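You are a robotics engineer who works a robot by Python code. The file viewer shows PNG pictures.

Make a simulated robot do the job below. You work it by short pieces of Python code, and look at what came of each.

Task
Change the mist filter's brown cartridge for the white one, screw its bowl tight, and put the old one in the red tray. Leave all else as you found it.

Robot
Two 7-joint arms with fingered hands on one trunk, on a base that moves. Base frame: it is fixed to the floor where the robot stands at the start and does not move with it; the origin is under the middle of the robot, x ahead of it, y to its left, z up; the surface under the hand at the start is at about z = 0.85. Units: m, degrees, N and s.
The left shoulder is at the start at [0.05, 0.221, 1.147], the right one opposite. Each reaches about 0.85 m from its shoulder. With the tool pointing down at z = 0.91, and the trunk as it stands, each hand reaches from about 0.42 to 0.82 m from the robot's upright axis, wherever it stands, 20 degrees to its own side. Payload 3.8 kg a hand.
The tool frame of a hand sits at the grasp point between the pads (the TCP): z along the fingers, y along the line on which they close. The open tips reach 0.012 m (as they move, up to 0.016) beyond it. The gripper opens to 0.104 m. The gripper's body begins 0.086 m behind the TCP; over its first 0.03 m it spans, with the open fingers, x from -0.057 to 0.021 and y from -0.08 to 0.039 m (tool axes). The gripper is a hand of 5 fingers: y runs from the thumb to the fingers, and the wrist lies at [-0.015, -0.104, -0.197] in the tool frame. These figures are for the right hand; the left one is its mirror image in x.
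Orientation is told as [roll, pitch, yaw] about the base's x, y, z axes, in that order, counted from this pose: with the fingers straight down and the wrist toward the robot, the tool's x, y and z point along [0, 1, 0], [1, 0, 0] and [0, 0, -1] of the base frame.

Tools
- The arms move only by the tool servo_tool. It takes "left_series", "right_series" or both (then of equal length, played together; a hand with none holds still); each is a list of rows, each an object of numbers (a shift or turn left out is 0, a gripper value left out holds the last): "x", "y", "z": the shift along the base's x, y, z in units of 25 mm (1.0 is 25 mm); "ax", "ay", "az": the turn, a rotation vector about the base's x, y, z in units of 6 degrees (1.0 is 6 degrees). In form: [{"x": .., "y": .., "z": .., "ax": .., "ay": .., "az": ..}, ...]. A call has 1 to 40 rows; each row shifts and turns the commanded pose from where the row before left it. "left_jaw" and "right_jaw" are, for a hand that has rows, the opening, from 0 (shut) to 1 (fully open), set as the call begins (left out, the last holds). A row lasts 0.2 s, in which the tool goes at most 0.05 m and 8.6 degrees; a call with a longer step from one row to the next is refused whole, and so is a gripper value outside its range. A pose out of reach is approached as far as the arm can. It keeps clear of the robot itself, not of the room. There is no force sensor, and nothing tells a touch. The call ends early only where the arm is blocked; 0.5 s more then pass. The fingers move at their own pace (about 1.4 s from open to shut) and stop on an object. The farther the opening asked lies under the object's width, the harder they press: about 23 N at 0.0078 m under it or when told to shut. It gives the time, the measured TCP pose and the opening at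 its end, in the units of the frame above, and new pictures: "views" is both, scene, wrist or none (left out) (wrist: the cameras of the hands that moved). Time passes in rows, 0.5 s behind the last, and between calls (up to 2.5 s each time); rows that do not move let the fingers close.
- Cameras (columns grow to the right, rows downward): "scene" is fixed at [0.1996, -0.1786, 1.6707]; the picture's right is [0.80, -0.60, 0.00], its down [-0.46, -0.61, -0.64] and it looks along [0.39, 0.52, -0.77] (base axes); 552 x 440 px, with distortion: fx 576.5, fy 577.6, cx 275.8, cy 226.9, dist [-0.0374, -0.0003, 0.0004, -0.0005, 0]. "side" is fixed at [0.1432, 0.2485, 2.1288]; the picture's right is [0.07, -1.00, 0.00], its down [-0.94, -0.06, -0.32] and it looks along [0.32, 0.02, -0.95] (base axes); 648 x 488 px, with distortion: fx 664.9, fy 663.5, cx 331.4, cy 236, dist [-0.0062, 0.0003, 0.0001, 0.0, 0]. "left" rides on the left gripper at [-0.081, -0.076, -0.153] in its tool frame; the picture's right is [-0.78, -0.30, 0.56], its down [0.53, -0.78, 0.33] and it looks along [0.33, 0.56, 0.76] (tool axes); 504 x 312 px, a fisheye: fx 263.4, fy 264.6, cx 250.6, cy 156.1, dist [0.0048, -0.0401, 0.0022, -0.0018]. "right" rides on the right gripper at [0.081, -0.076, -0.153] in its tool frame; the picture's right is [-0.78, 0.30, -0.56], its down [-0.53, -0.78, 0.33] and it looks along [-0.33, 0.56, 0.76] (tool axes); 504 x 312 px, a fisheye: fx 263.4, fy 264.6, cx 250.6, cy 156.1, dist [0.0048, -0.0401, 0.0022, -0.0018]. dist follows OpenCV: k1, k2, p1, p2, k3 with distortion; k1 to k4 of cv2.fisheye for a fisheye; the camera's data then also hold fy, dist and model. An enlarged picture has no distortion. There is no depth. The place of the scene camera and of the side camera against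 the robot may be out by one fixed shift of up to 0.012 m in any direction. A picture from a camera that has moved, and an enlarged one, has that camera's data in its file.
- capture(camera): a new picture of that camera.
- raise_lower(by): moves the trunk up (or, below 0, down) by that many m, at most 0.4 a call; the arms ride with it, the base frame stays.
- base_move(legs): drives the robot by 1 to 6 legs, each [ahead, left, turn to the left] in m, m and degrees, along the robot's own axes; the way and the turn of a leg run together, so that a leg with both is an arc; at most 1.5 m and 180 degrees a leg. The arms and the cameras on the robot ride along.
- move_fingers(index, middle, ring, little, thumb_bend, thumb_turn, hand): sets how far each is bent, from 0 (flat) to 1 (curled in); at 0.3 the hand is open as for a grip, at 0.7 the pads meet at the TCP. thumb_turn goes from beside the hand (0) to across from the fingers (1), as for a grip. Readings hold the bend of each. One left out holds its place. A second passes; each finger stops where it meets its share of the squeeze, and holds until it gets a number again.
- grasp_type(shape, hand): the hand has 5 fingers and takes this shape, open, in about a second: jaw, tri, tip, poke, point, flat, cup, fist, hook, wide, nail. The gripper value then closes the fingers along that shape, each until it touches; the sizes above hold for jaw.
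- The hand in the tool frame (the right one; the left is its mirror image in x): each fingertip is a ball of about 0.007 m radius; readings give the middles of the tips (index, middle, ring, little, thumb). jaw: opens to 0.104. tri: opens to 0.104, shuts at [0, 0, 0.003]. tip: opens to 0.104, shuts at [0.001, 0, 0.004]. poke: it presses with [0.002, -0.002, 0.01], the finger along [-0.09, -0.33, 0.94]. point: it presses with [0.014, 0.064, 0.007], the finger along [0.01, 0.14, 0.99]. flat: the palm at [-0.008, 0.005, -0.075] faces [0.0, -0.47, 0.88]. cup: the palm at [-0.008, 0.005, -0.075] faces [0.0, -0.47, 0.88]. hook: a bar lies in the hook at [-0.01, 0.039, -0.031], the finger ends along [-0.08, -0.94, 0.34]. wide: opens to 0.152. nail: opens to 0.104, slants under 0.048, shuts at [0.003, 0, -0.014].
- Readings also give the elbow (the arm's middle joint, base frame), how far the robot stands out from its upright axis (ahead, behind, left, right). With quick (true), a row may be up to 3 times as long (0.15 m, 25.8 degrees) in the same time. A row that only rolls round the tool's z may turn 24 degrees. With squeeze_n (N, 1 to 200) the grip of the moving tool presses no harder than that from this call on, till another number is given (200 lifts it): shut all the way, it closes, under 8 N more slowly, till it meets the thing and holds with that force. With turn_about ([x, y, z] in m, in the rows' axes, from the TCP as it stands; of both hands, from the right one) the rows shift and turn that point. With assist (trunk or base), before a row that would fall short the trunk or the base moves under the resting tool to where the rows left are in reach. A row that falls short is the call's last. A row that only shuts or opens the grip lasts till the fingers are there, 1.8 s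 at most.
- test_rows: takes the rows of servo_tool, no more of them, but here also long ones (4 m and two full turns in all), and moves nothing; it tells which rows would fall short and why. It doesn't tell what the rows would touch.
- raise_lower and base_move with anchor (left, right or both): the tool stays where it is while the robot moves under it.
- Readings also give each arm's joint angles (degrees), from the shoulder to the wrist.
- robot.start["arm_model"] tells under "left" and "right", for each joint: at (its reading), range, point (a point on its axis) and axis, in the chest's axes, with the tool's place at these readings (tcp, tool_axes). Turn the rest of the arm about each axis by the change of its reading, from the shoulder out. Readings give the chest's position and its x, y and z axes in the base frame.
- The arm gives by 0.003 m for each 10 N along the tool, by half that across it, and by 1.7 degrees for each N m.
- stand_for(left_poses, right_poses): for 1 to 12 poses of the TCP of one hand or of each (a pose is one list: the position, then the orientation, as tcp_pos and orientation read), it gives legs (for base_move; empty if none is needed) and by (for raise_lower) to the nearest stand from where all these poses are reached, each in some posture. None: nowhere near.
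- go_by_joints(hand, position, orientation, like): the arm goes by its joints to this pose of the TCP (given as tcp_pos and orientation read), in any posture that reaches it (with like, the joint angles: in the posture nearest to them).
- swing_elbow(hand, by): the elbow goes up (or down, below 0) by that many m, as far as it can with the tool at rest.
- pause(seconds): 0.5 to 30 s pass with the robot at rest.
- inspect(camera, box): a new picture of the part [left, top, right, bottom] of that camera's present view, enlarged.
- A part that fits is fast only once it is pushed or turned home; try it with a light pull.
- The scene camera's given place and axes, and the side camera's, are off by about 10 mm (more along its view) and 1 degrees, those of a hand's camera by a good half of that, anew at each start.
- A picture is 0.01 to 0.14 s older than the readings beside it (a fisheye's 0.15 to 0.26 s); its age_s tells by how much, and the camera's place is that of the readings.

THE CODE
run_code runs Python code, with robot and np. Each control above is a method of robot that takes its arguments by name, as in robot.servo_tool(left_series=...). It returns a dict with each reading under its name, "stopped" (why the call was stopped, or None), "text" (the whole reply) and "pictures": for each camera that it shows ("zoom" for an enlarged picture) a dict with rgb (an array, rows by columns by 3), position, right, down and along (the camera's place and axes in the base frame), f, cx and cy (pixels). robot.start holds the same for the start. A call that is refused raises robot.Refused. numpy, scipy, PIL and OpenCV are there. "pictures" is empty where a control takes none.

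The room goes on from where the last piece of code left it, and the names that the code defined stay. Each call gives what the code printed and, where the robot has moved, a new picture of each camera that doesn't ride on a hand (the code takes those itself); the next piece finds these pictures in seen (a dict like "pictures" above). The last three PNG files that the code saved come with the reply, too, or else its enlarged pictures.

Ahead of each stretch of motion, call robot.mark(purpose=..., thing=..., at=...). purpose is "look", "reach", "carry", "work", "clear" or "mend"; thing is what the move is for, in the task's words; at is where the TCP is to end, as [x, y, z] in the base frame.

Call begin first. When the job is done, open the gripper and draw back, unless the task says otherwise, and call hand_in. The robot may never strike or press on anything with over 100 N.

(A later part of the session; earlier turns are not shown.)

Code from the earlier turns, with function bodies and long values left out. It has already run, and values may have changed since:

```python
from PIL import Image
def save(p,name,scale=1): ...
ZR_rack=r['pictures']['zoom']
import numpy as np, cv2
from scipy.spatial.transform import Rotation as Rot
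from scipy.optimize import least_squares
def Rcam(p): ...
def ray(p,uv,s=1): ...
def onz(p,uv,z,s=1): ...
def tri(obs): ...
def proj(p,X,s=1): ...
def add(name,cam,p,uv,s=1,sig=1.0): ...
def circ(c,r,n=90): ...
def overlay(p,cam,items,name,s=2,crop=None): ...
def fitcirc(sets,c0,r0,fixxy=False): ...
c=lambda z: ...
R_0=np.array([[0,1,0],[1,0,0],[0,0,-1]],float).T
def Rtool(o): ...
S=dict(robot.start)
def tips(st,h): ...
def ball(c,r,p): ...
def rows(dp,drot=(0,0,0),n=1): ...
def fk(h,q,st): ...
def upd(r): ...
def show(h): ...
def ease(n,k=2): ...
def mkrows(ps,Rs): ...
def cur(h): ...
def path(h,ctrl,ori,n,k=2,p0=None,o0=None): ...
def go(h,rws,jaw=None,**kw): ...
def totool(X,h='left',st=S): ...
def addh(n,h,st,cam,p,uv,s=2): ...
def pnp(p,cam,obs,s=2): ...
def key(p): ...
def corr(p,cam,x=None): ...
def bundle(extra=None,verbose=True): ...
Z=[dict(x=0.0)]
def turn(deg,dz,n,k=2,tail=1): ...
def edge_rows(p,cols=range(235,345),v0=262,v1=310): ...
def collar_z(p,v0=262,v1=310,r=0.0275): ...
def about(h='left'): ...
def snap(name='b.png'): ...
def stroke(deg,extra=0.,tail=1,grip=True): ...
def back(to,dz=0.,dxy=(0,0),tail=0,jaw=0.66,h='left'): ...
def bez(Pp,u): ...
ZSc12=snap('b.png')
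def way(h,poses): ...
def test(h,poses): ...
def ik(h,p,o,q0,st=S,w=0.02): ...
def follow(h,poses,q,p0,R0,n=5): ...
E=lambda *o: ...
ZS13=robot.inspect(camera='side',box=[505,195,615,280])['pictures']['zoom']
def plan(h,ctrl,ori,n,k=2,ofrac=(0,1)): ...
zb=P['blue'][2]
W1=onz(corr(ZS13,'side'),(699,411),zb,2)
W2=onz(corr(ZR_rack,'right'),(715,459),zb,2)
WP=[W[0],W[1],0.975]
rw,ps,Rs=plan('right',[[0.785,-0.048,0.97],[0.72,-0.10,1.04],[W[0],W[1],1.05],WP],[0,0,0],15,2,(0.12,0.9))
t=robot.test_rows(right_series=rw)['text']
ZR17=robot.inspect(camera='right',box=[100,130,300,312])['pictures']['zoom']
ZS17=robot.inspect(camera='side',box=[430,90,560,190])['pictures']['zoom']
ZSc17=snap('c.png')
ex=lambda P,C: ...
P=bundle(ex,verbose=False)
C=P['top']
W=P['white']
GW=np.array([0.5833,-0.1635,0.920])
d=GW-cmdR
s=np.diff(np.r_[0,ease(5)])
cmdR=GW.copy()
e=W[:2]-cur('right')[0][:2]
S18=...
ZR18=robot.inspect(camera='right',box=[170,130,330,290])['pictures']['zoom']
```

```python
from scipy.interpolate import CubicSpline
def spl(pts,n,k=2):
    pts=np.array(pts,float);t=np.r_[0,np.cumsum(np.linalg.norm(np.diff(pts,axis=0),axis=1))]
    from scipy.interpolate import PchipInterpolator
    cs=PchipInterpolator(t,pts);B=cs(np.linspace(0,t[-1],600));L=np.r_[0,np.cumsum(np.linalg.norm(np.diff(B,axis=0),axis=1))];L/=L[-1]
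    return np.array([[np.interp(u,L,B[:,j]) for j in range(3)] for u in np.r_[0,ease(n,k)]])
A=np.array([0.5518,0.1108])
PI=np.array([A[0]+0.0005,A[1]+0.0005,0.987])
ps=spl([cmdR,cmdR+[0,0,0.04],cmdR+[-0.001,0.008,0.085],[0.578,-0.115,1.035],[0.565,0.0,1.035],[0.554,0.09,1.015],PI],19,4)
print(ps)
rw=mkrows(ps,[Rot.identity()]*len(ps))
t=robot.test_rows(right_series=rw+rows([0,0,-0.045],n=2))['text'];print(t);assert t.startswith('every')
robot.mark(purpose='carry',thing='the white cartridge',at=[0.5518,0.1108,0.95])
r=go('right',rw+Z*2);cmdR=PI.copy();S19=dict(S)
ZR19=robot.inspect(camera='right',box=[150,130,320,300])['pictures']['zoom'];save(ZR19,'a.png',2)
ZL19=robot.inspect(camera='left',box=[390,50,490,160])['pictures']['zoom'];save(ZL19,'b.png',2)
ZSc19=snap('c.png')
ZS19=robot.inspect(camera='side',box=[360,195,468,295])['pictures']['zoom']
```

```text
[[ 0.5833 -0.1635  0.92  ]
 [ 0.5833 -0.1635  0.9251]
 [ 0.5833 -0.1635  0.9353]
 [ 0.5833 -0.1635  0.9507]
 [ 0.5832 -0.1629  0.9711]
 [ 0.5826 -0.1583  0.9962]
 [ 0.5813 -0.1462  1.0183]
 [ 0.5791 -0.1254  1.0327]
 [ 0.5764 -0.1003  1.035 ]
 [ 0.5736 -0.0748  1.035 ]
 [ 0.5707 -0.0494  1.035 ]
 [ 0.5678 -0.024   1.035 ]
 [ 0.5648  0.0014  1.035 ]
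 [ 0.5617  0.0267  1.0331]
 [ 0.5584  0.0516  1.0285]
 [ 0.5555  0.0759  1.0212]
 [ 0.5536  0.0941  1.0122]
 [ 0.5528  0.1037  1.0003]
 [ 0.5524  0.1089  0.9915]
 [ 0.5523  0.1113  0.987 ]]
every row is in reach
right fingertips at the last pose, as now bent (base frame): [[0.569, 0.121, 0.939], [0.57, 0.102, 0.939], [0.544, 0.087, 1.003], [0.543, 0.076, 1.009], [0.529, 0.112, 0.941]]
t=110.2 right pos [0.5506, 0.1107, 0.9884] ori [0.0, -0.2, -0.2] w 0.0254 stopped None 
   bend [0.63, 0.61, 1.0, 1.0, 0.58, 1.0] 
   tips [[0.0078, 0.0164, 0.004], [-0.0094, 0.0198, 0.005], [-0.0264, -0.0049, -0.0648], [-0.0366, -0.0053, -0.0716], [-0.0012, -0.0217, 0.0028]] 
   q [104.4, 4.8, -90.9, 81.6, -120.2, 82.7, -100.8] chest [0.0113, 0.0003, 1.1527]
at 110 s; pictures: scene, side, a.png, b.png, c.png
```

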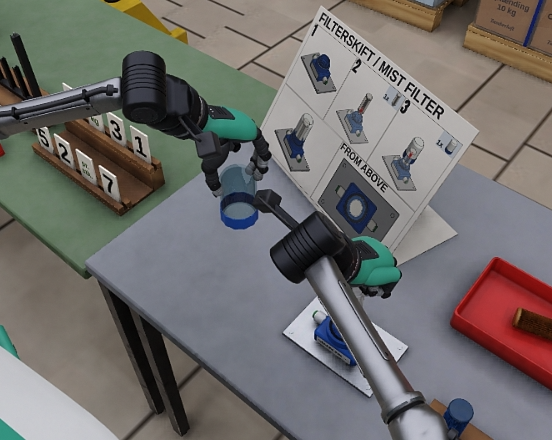

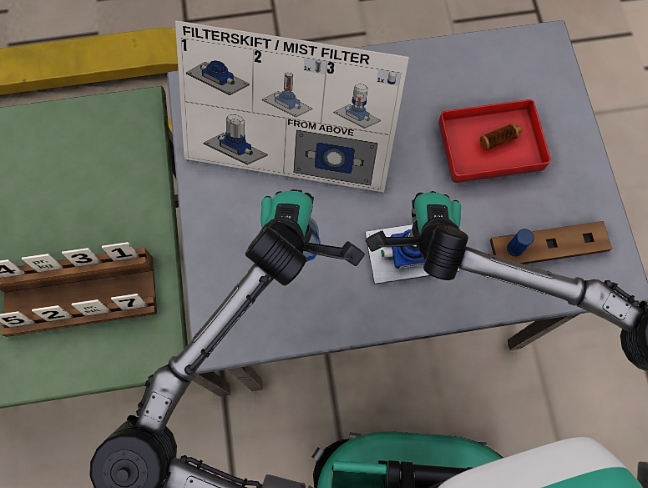

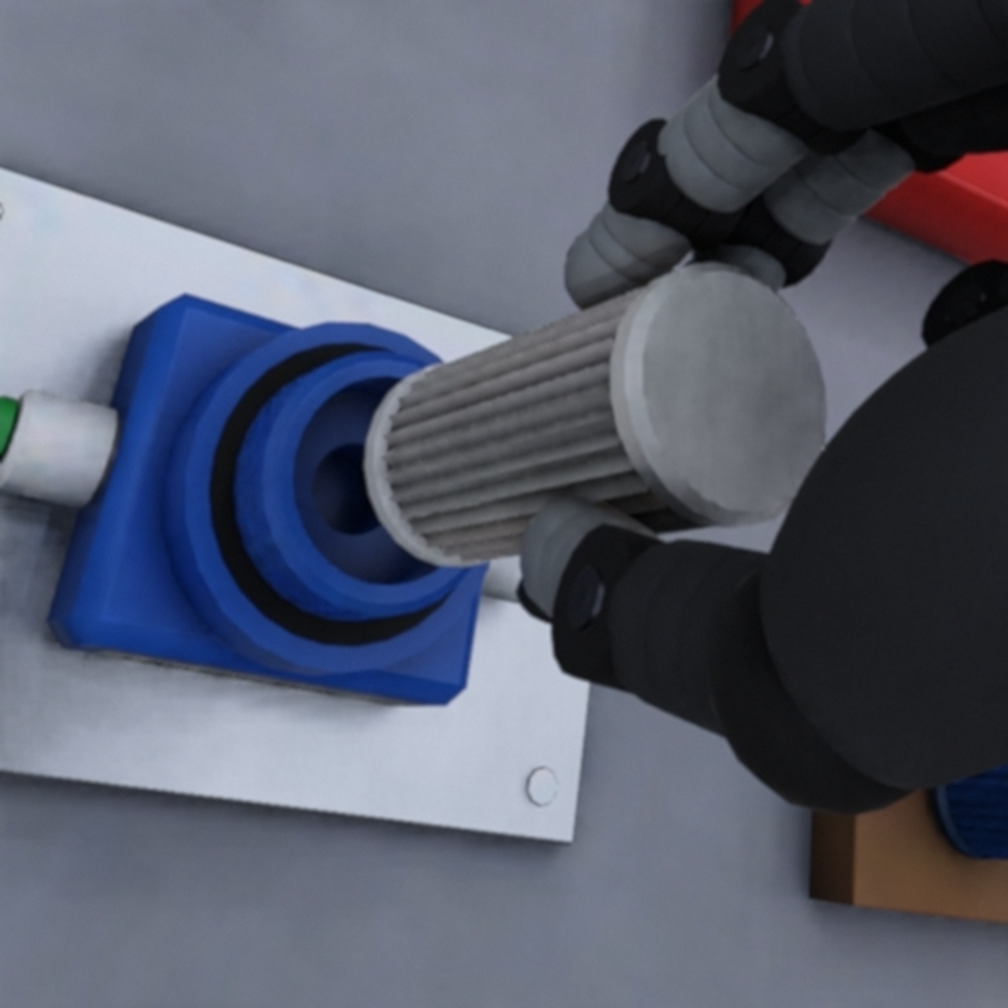

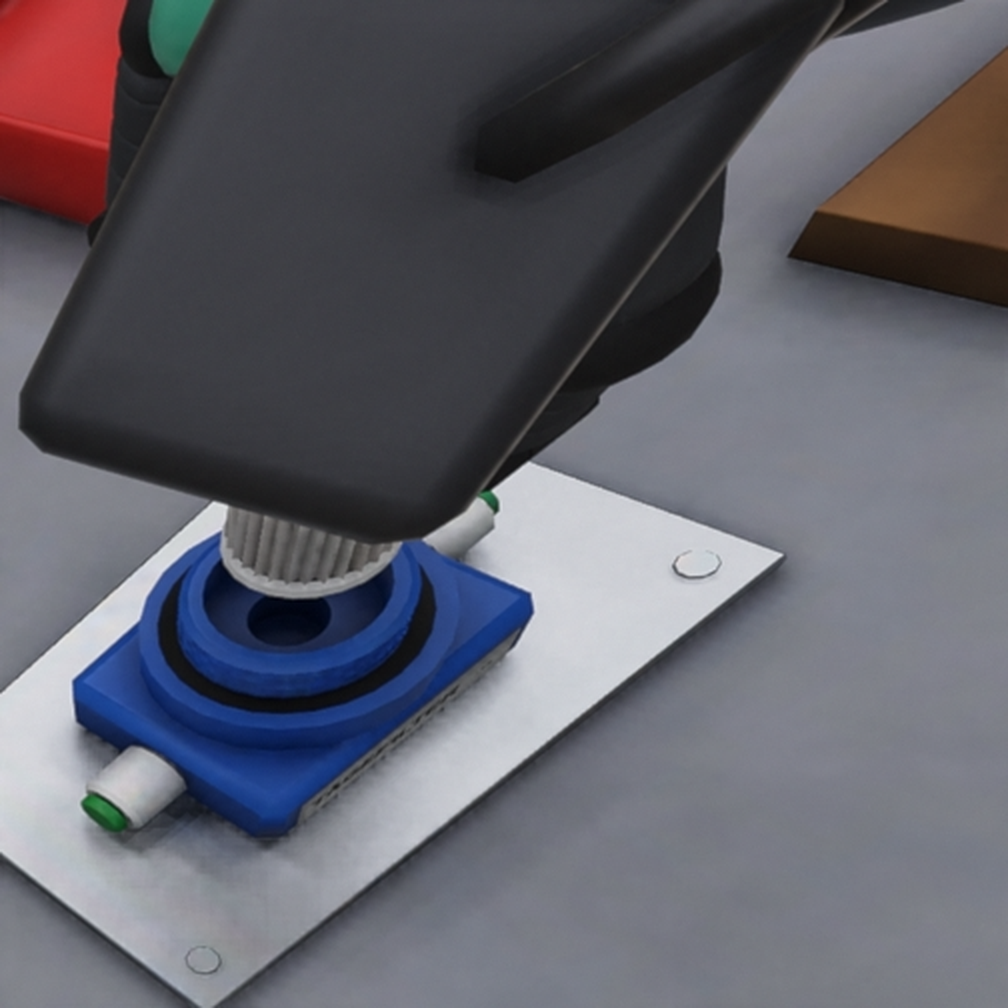

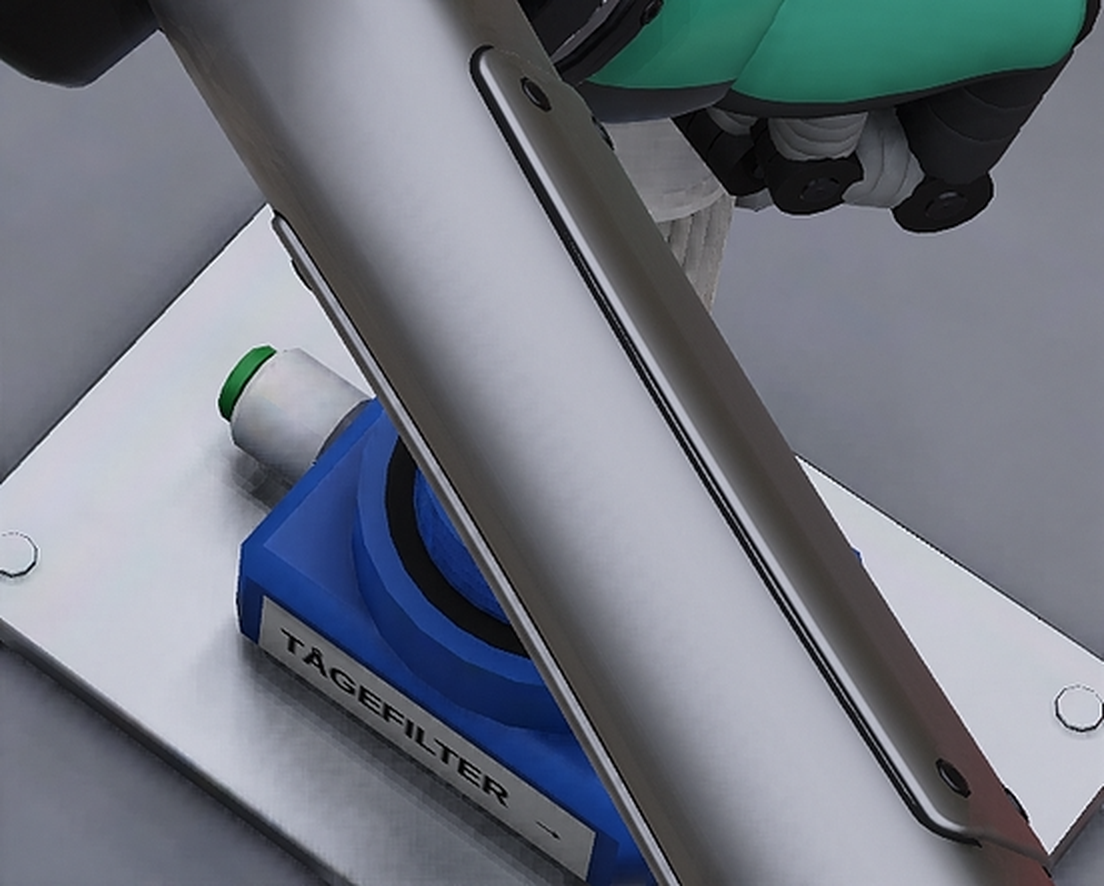

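```python
def fitxy(p,cam,uvs,z,r,c0,s=2):
    rs=[ray(corr(p,cam),uv,s) for uv in uvs]
    f=lambda x:[np.linalg.norm((o+d*(z-o[2])/d[2])[:2]-x)-r for o,d in rs]
    q=least_squares(f,np.array(c0[:2]),x_scale=1e-3);return q.x,np.abs(q.fun).max()
b18=[(245,505),(255,455),(290,413),(265,575),(310,612),(345,620)]
b19=[(363,465),(375,415),(410,377),(385,525),(430,562),(462,567)]
dz=S19['right_tcp_pos'][2]-S18['right_tcp_pos'][2]
print('rack foot',fitxy(ZR18,'right',b18,0.868,0.0165,W),'top',onz(corr(ZR18,'right'),(647,425),0.9403,2),W)
print('now foot',fitxy(ZR19,'right',b19,0.868+dz,0.0165,A),'top',onz(corr(ZR19,'right'),(733,390),0.9403+dz,2),A)
print('neck in right cam',fitxy(ZR19,'right',[(295,480),(310,420),(350,387),(315,545),(360,578),(400,583)],0.9107,0.0184,A))
print('hole in right cam',fitxy(ZR19,'right',[(314,487),(350,445),(355,535),(325,520),(325,458)],0.8958,0.0085,A))
print('left cam foot',fitxy(ZL19,'left',[(220,548),(240,581),(300,600),(360,586),(395,555)],0.868+dz,0.0165,A))
print('left cam hole',fitxy(ZL19,'left',[(248,622),(285,645),(331,612),(262,640),(318,634)],0.8958,0.0085,A))
print('left cam neck',fitxy(ZL19,'left',[(203,600),(225,635),(280,650),(350,632),(392,580)],0.9107,0.0184,A))
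items=[(circ(np.r_[A,0.9107],0.0184),'red'),(circ(np.r_[A,0.8958],0.0085),'red'),(circ(np.r_[A,0.868+dz],0.0165),'lime'),(circ(np.r_[A,0.9403+dz],0.015),'lime')]
overlay(ZR19,'right',items,'a.png');overlay(ZL19,'left',items,'b.png')
```

```text
rack foot (array([ 0.5835, -0.1626]), np.float64(0.00015994917585078136)) top [ 0.5818 -0.1621  0.9403] [ 0.5835 -0.1635  0.9403]
now foot (array([0.5498, 0.1106]), np.float64(0.0003524231252979397)) top [0.5482 0.1108 1.008 ] [0.5518 0.1108]
neck in right cam (array([0.5509, 0.1106]), np.float64(0.0005083207506952452))
hole in right cam (array([0.5507, 0.1107]), np.float64(0.00024137651769769002))
left cam foot (array([0.5492, 0.1112]), np.float64(0.00036614549288543213))
left cam hole (array([0.5507, 0.1108]), np.float64(0.0001881121297813565))
left cam neck (array([0.5515, 0.1107]), np.float64(0.00032951314327323705))
at 110 s; pictures: a.png, b.png
```

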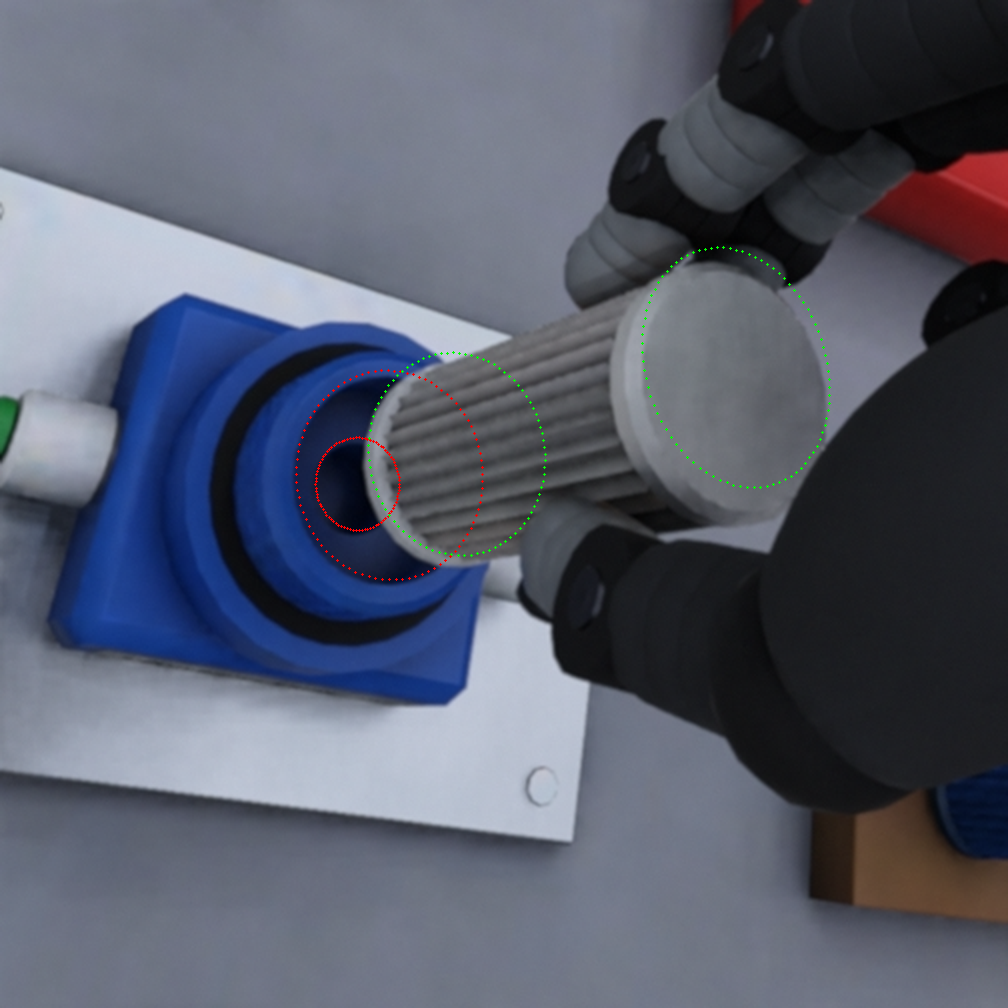

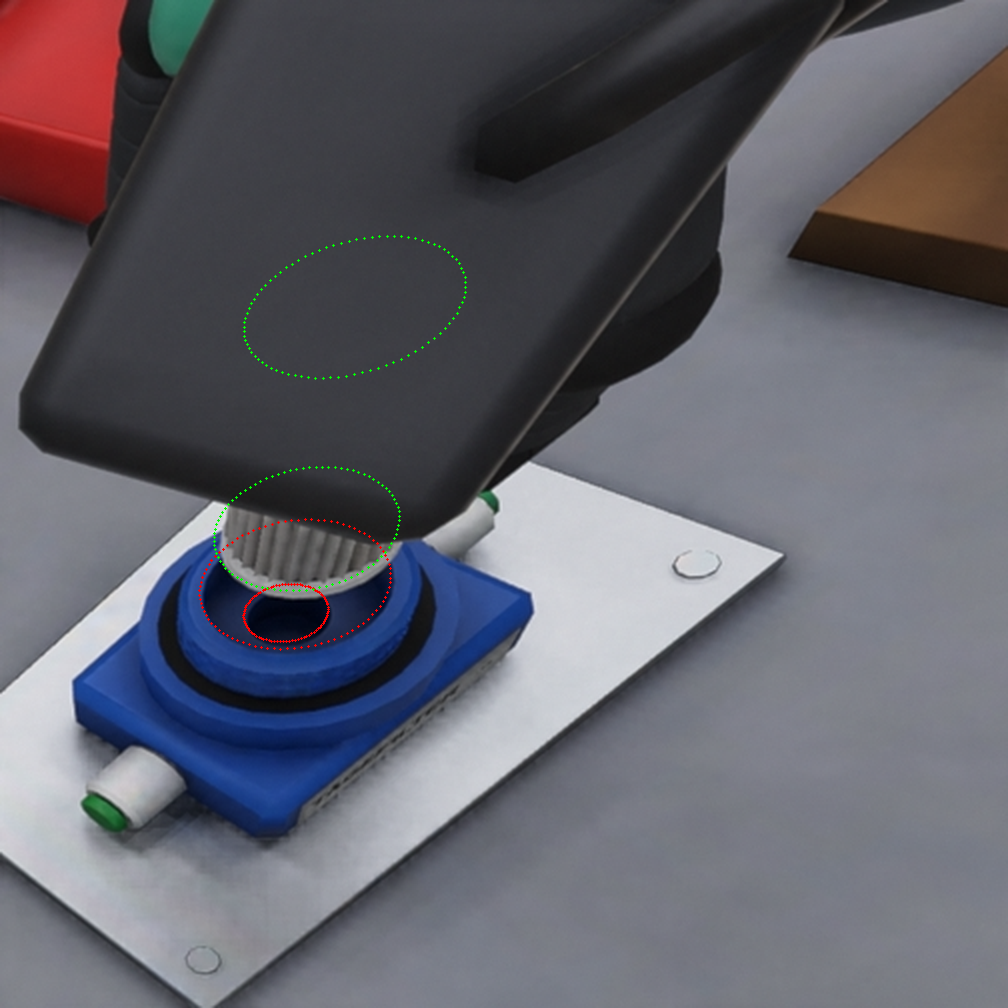

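```python
rw=[dict(x=0.0010/.025,z=-0.004/.025,ay=0.3/6),dict(x=0.0006/.025,z=-0.007/.025,ay=0.3/6),dict(z=-0.005/.025),dict(z=-0.003/.025)]
r=go('right',rw+Z*2);cmdR+=[0.0016,0,-0.019];S20=dict(S)
ZR20=robot.inspect(camera='right',box=[150,130,320,300])['pictures']['zoom']
ZL20=robot.inspect(camera='left',box=[400,85,470,155])['pictures']['zoom']
dz=S['right_tcp_pos'][2]-S18['right_tcp_pos'][2]
items=[(circ(np.r_[A,0.9107],0.0184),'red'),(circ(np.r_[A,0.868+dz],0.0165),'lime'),(circ(np.r_[A,0.9403+dz],0.015),'lime')]
overlay(ZR20,'right',items,'a.png');overlay(ZL20,'left',items,'b.png')
```

```text
t=111.4 right pos [0.5535, 0.1113, 0.9691] ori [-0.1, 0.5, -0.3] w 0.0245 stopped None 
   bend [0.62, 0.61, 1.0, 1.0, 0.58, 1.0] 
   tips [[0.0078, 0.0164, 0.004], [-0.0079, 0.018, 0.0044], [-0.0264, -0.0049, -0.0648], [-0.0366, -0.0053, -0.0716], [0.0006, -0.0221, 0.0026]] 
   q [102.8, 4.5, -92.2, 80.8, -120.9, 81.2, -100.5] chest [0.0114, 0.0004, 1.1527]
at 111 s; pictures: scene, side, a.png, b.png
```

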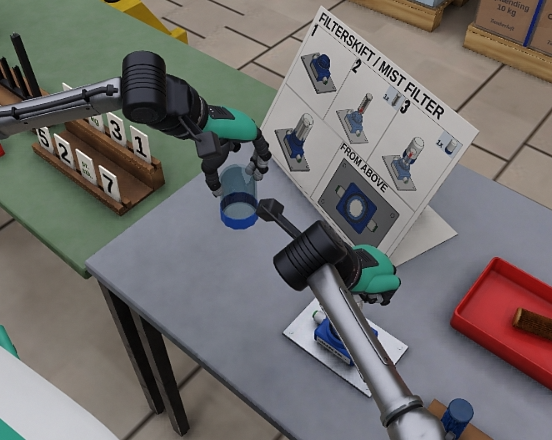

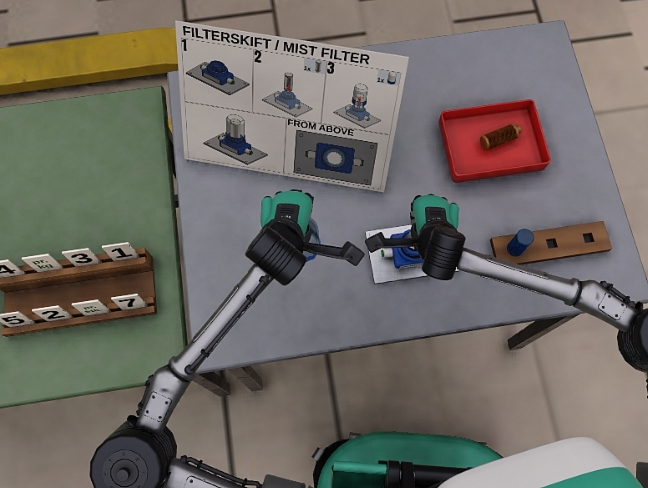

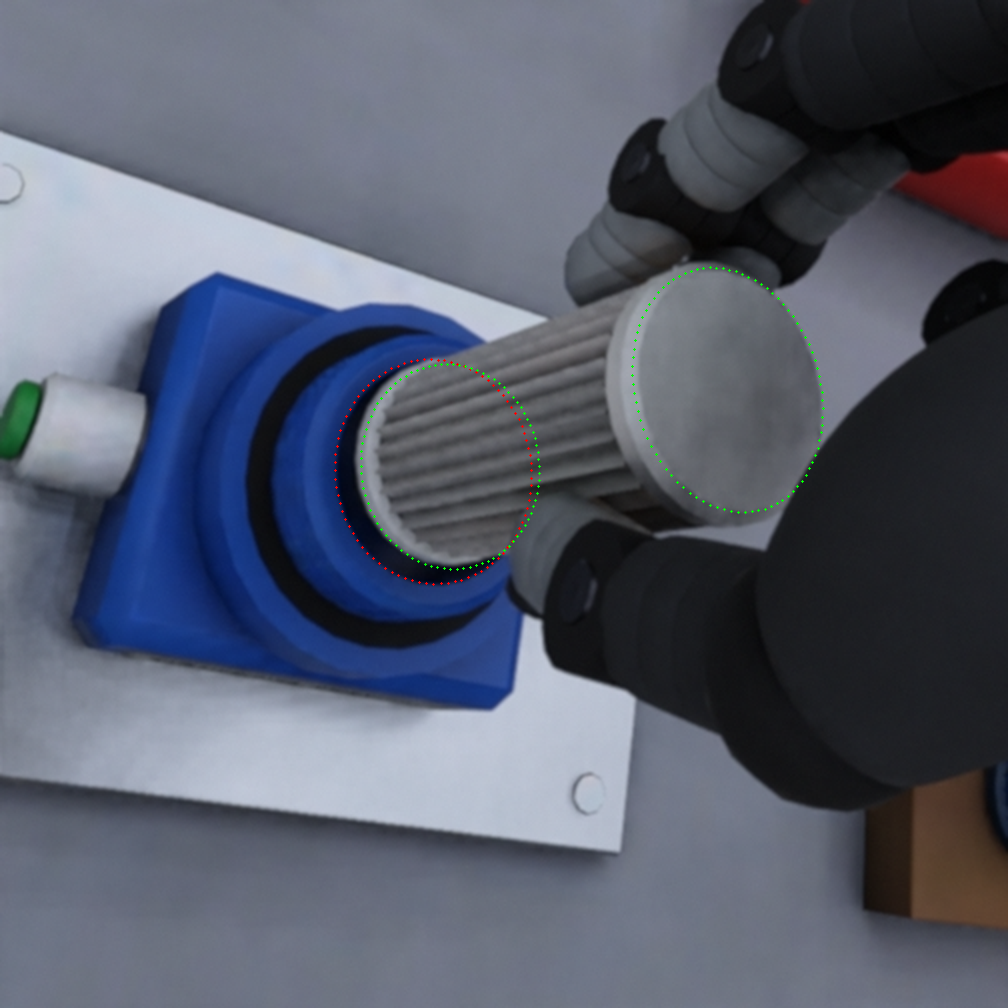

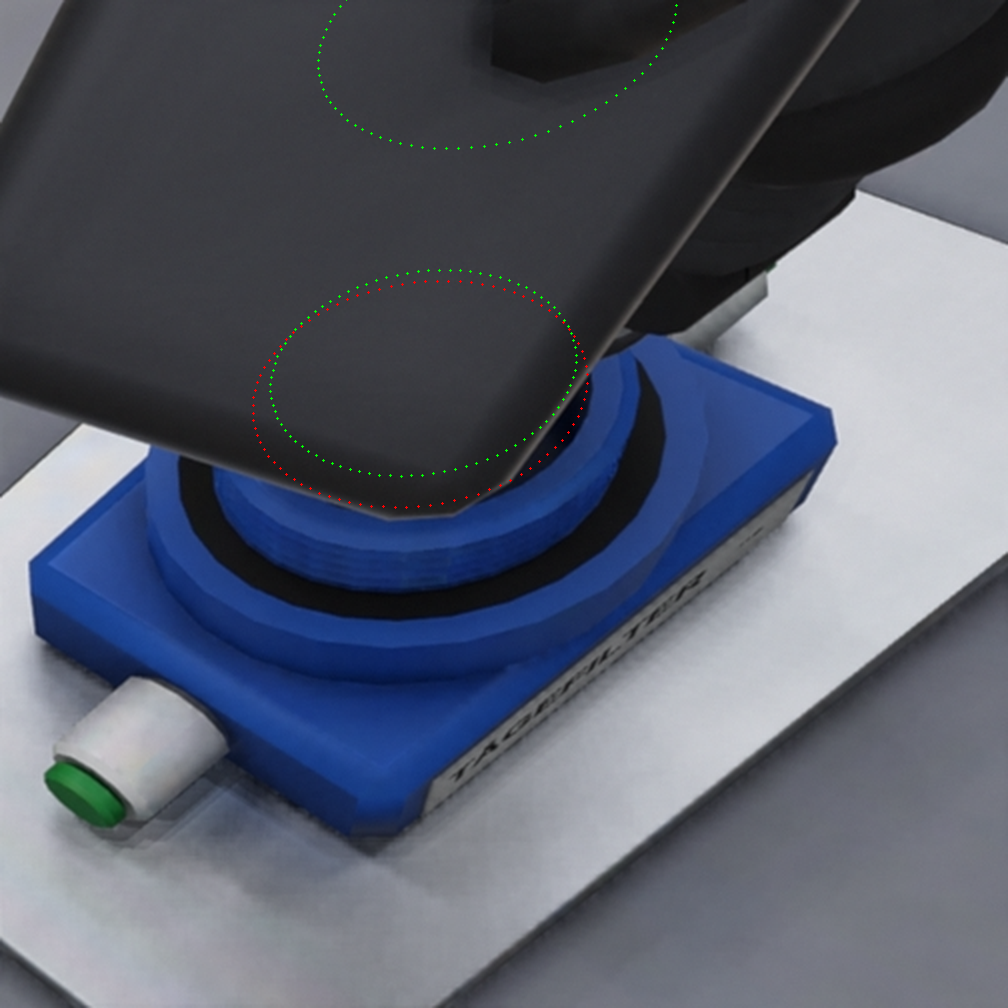

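```python
robot.mark(purpose='work',thing='the white cartridge',at=[0.5522,0.1108,0.9485])
rw=[dict(x=-0.0003/.025,y=-0.0003/.025,z=-0.003/.025)]+[dict(z=-v/25) for v in (4,4,4,3,3,2,2)]
r=go('right',rw+Z*2);cmdR+=[-0.0003,-0.0003,-0.025];print(cmdR);S21=dict(S)
ZR21=robot.inspect(camera='right',box=[150,130,320,300])['pictures']['zoom']
items=[(circ(np.r_[A,0.9107],0.0184),'red'),(circ(np.r_[A,0.9683],0.015),'lime')]
overlay(ZR21,'right',items,'a.png');ZSc21=snap('b.png')
```

```text
t=113.5 right pos [0.5521, 0.1125, 0.9495] ori [0.0, 0.3, -0.2] w 0.0242 stopped None 
   bend [0.63, 0.62, 1.0, 1.0, 0.58, 1.0] 
   tips [[0.0088, 0.0168, 0.0035], [-0.0079, 0.018, 0.0044], [-0.0264, -0.0049, -0.0648], [-0.0366, -0.0053, -0.0716], [0.0006, -0.0221, 0.0026]] 
   q [101.2, 4.5, -93.7, 81.0, -122.6, 79.6, -99.1] chest [0.0089, -0.0005, 1.1542]
[0.5536 0.111  0.943 ]
at 114 s; pictures: scene, side, a.png, b.png
```

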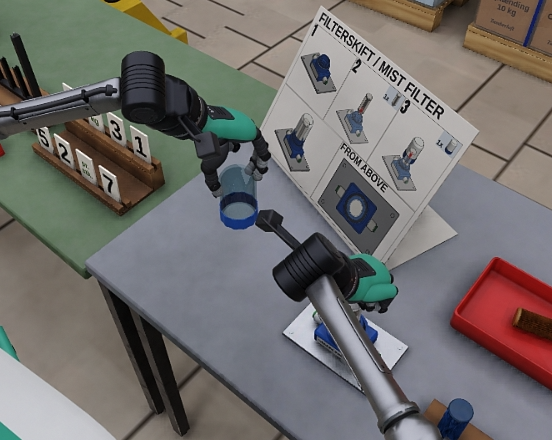

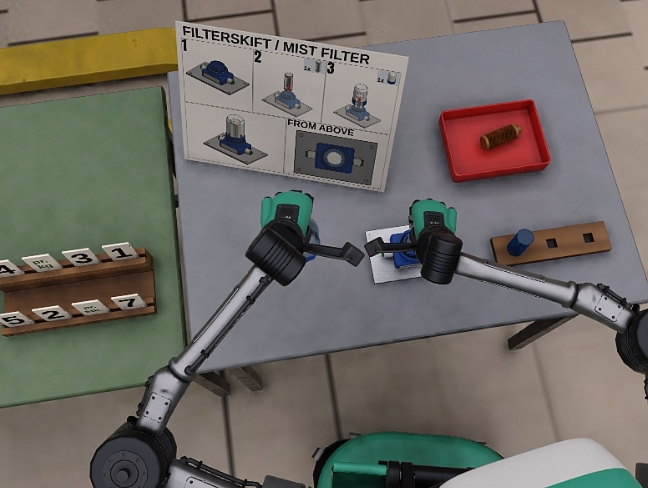

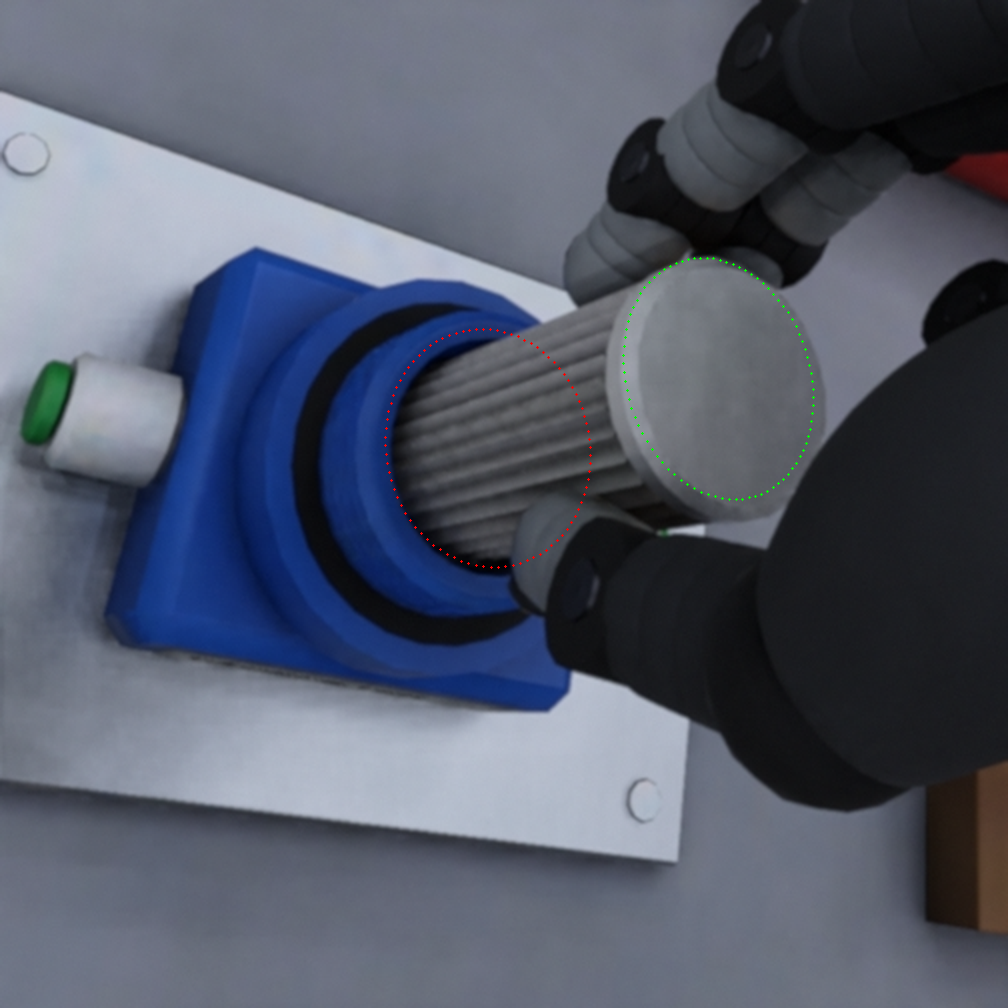

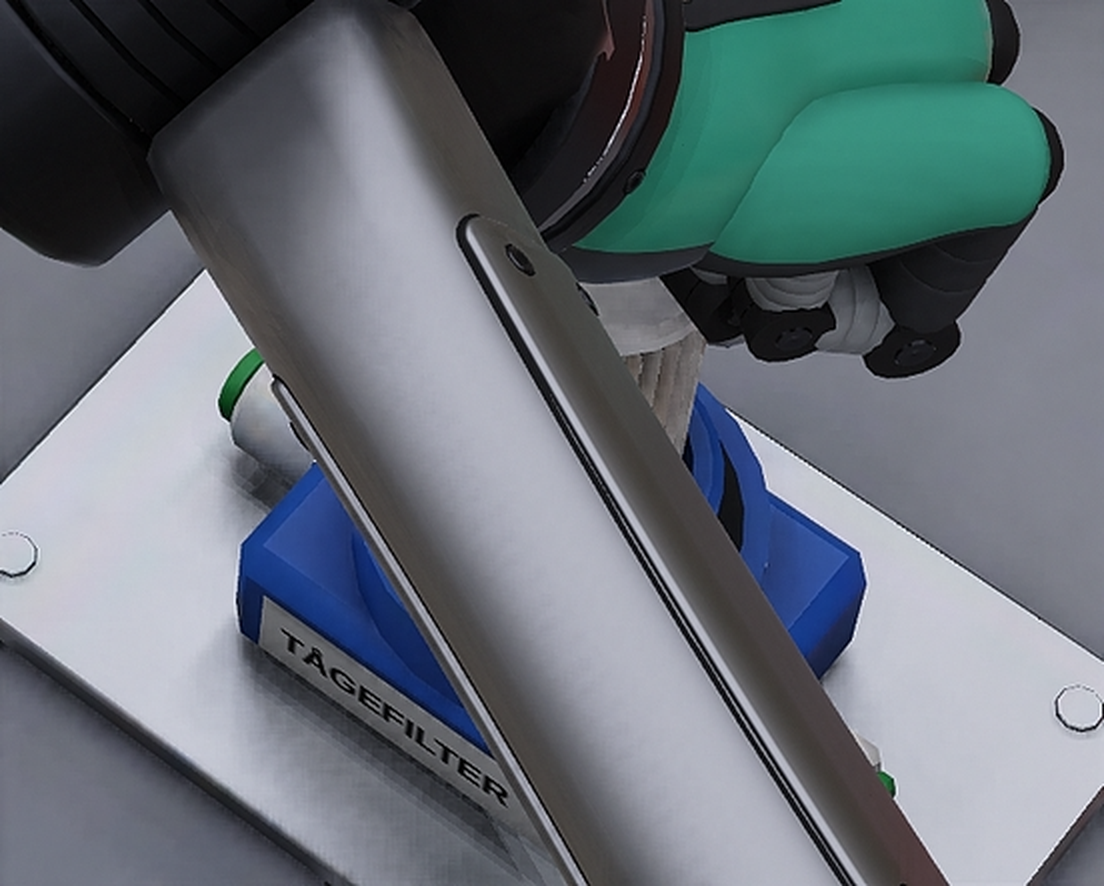

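```python
r=go('right',[dict(z=v/25) for v in (3,2.5,1.8)]+Z*2);cmdR+=[0,0,0.0073];print(cmdR)
ZSc22=snap('b.png')
ims=[Image.fromarray(p['rgb']).crop((290,130,380,215)).resize((450,425),Image.LANCZOS) for p in (ZSc12,ZSc21,ZSc22)]
o=Image.new('RGB',(1350,425));[o.paste(m,(450*i,0)) for i,m in enumerate(ims)];o.save('a.png')
```

```text
t=114.6 right pos [0.5516, 0.1109, 0.9513] ori [-0.2, 0.5, -0.2] w 0.0231 stopped None 
   bend [0.63, 0.61, 1.0, 1.0, 0.58, 1.0] 
   tips [[0.0088, 0.0168, 0.0035], [-0.0079, 0.018, 0.0044], [-0.0264, -0.0049, -0.0648], [-0.0366, -0.0053, -0.0716], [0.0003, -0.0218, 0.0029]] 
   q [101.5, 4.6, -93.5, 81.2, -122.1, 80.0, -99.4] chest [0.0123, -0.0006, 1.1527]
[0.5536 0.111  0.9503]
at 115 s; pictures: scene, side, b.png, a.png
```

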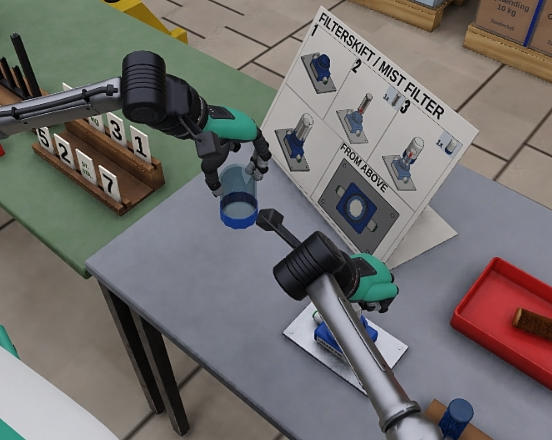

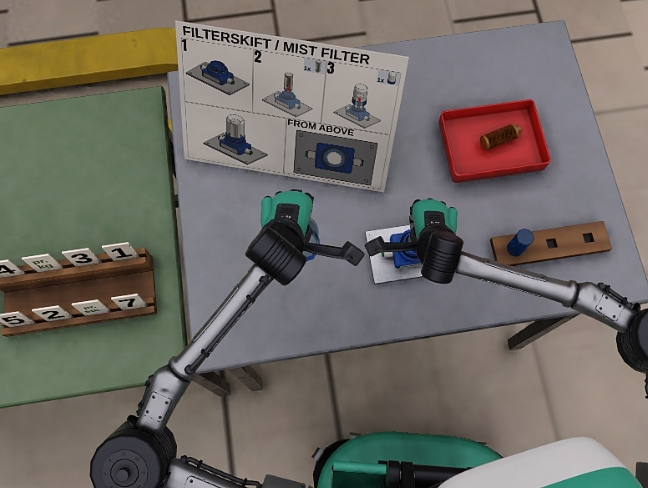

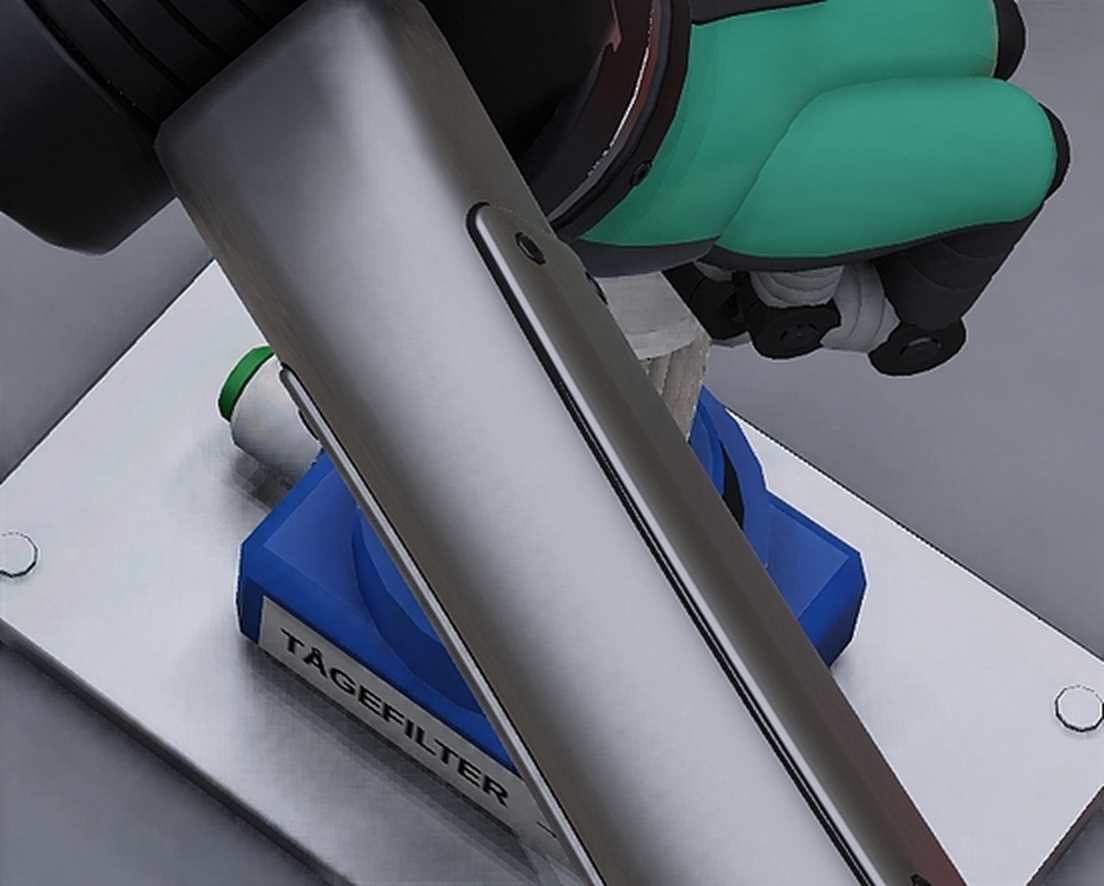

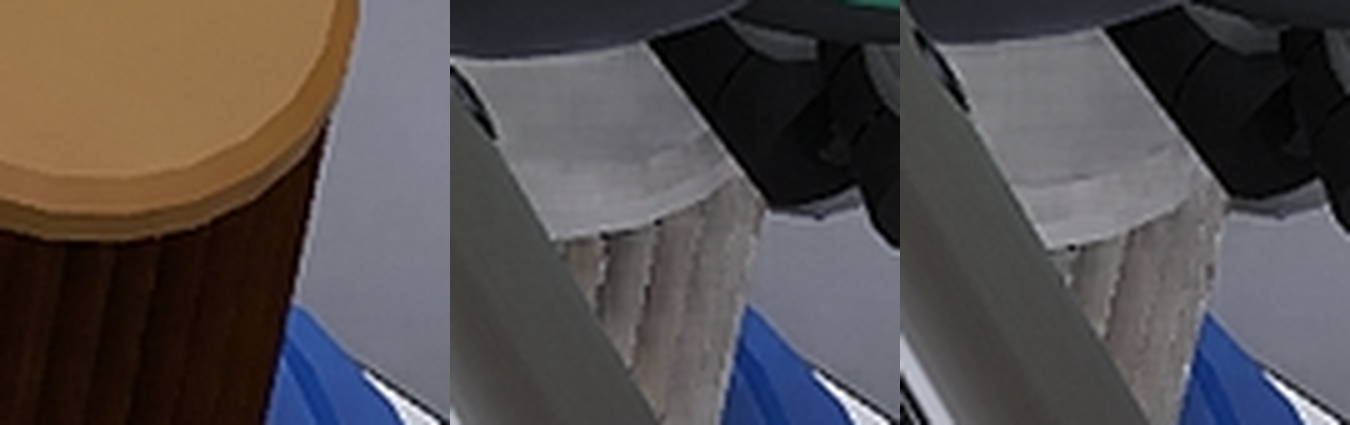

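```python
ZR22=robot.inspect(camera='right',box=[150,130,320,300])['pictures']['zoom'];S22=dict(S)
r=go('right',[dict(z=v/25) for v in (1,1)]+Z*2);cmdR+=[0,0,0.002];print(cmdR)
ZSc23=snap('b.png');ZR23=robot.inspect(camera='right',box=[150,130,320,300])['pictures']['zoom']
ims=[Image.fromarray(p['rgb']).crop((290,130,380,215)).resize((360,340),Image.LANCZOS) for p in (ZSc12,ZSc21,ZSc22,ZSc23)]
o=Image.new('RGB',(1440,340));[o.paste(m,(360*i,0)) for i,m in enumerate(ims)];o.save('a.png')
ims=[Image.fromarray(p['rgb']).crop((150,100,430,330)).resize((700,575),Image.LANCZOS) for p in (ZR20,ZR21,ZR22,ZR23)]
o=Image.new('RGB',(1400,1150));[o.paste(m,(700*(i%2),575*(i//2))) for i,m in enumerate(ims)];o.save('c.png')
```

```text
t=115.8 right pos [0.5534, 0.1123, 0.9518] ori [-0.1, 0.5, -0.2] w 0.0236 stopped None 
   bend [0.62, 0.61, 1.0, 1.0, 0.58, 1.0] 
   tips [[0.0088, 0.0168, 0.0035], [-0.0079, 0.018, 0.0044], [-0.0264, -0.0049, -0.0648], [-0.0366, -0.0053, -0.0716], [0.001, -0.0223, 0.0033]] 
   q [101.6, 4.5, -93.4, 81.0, -122.0, 80.1, -99.5] chest [0.0123, -0.0006, 1.1528]
[0.5536 0.111  0.9523]
at 116 s; pictures: scene, side, b.png, a.png, c.png
```

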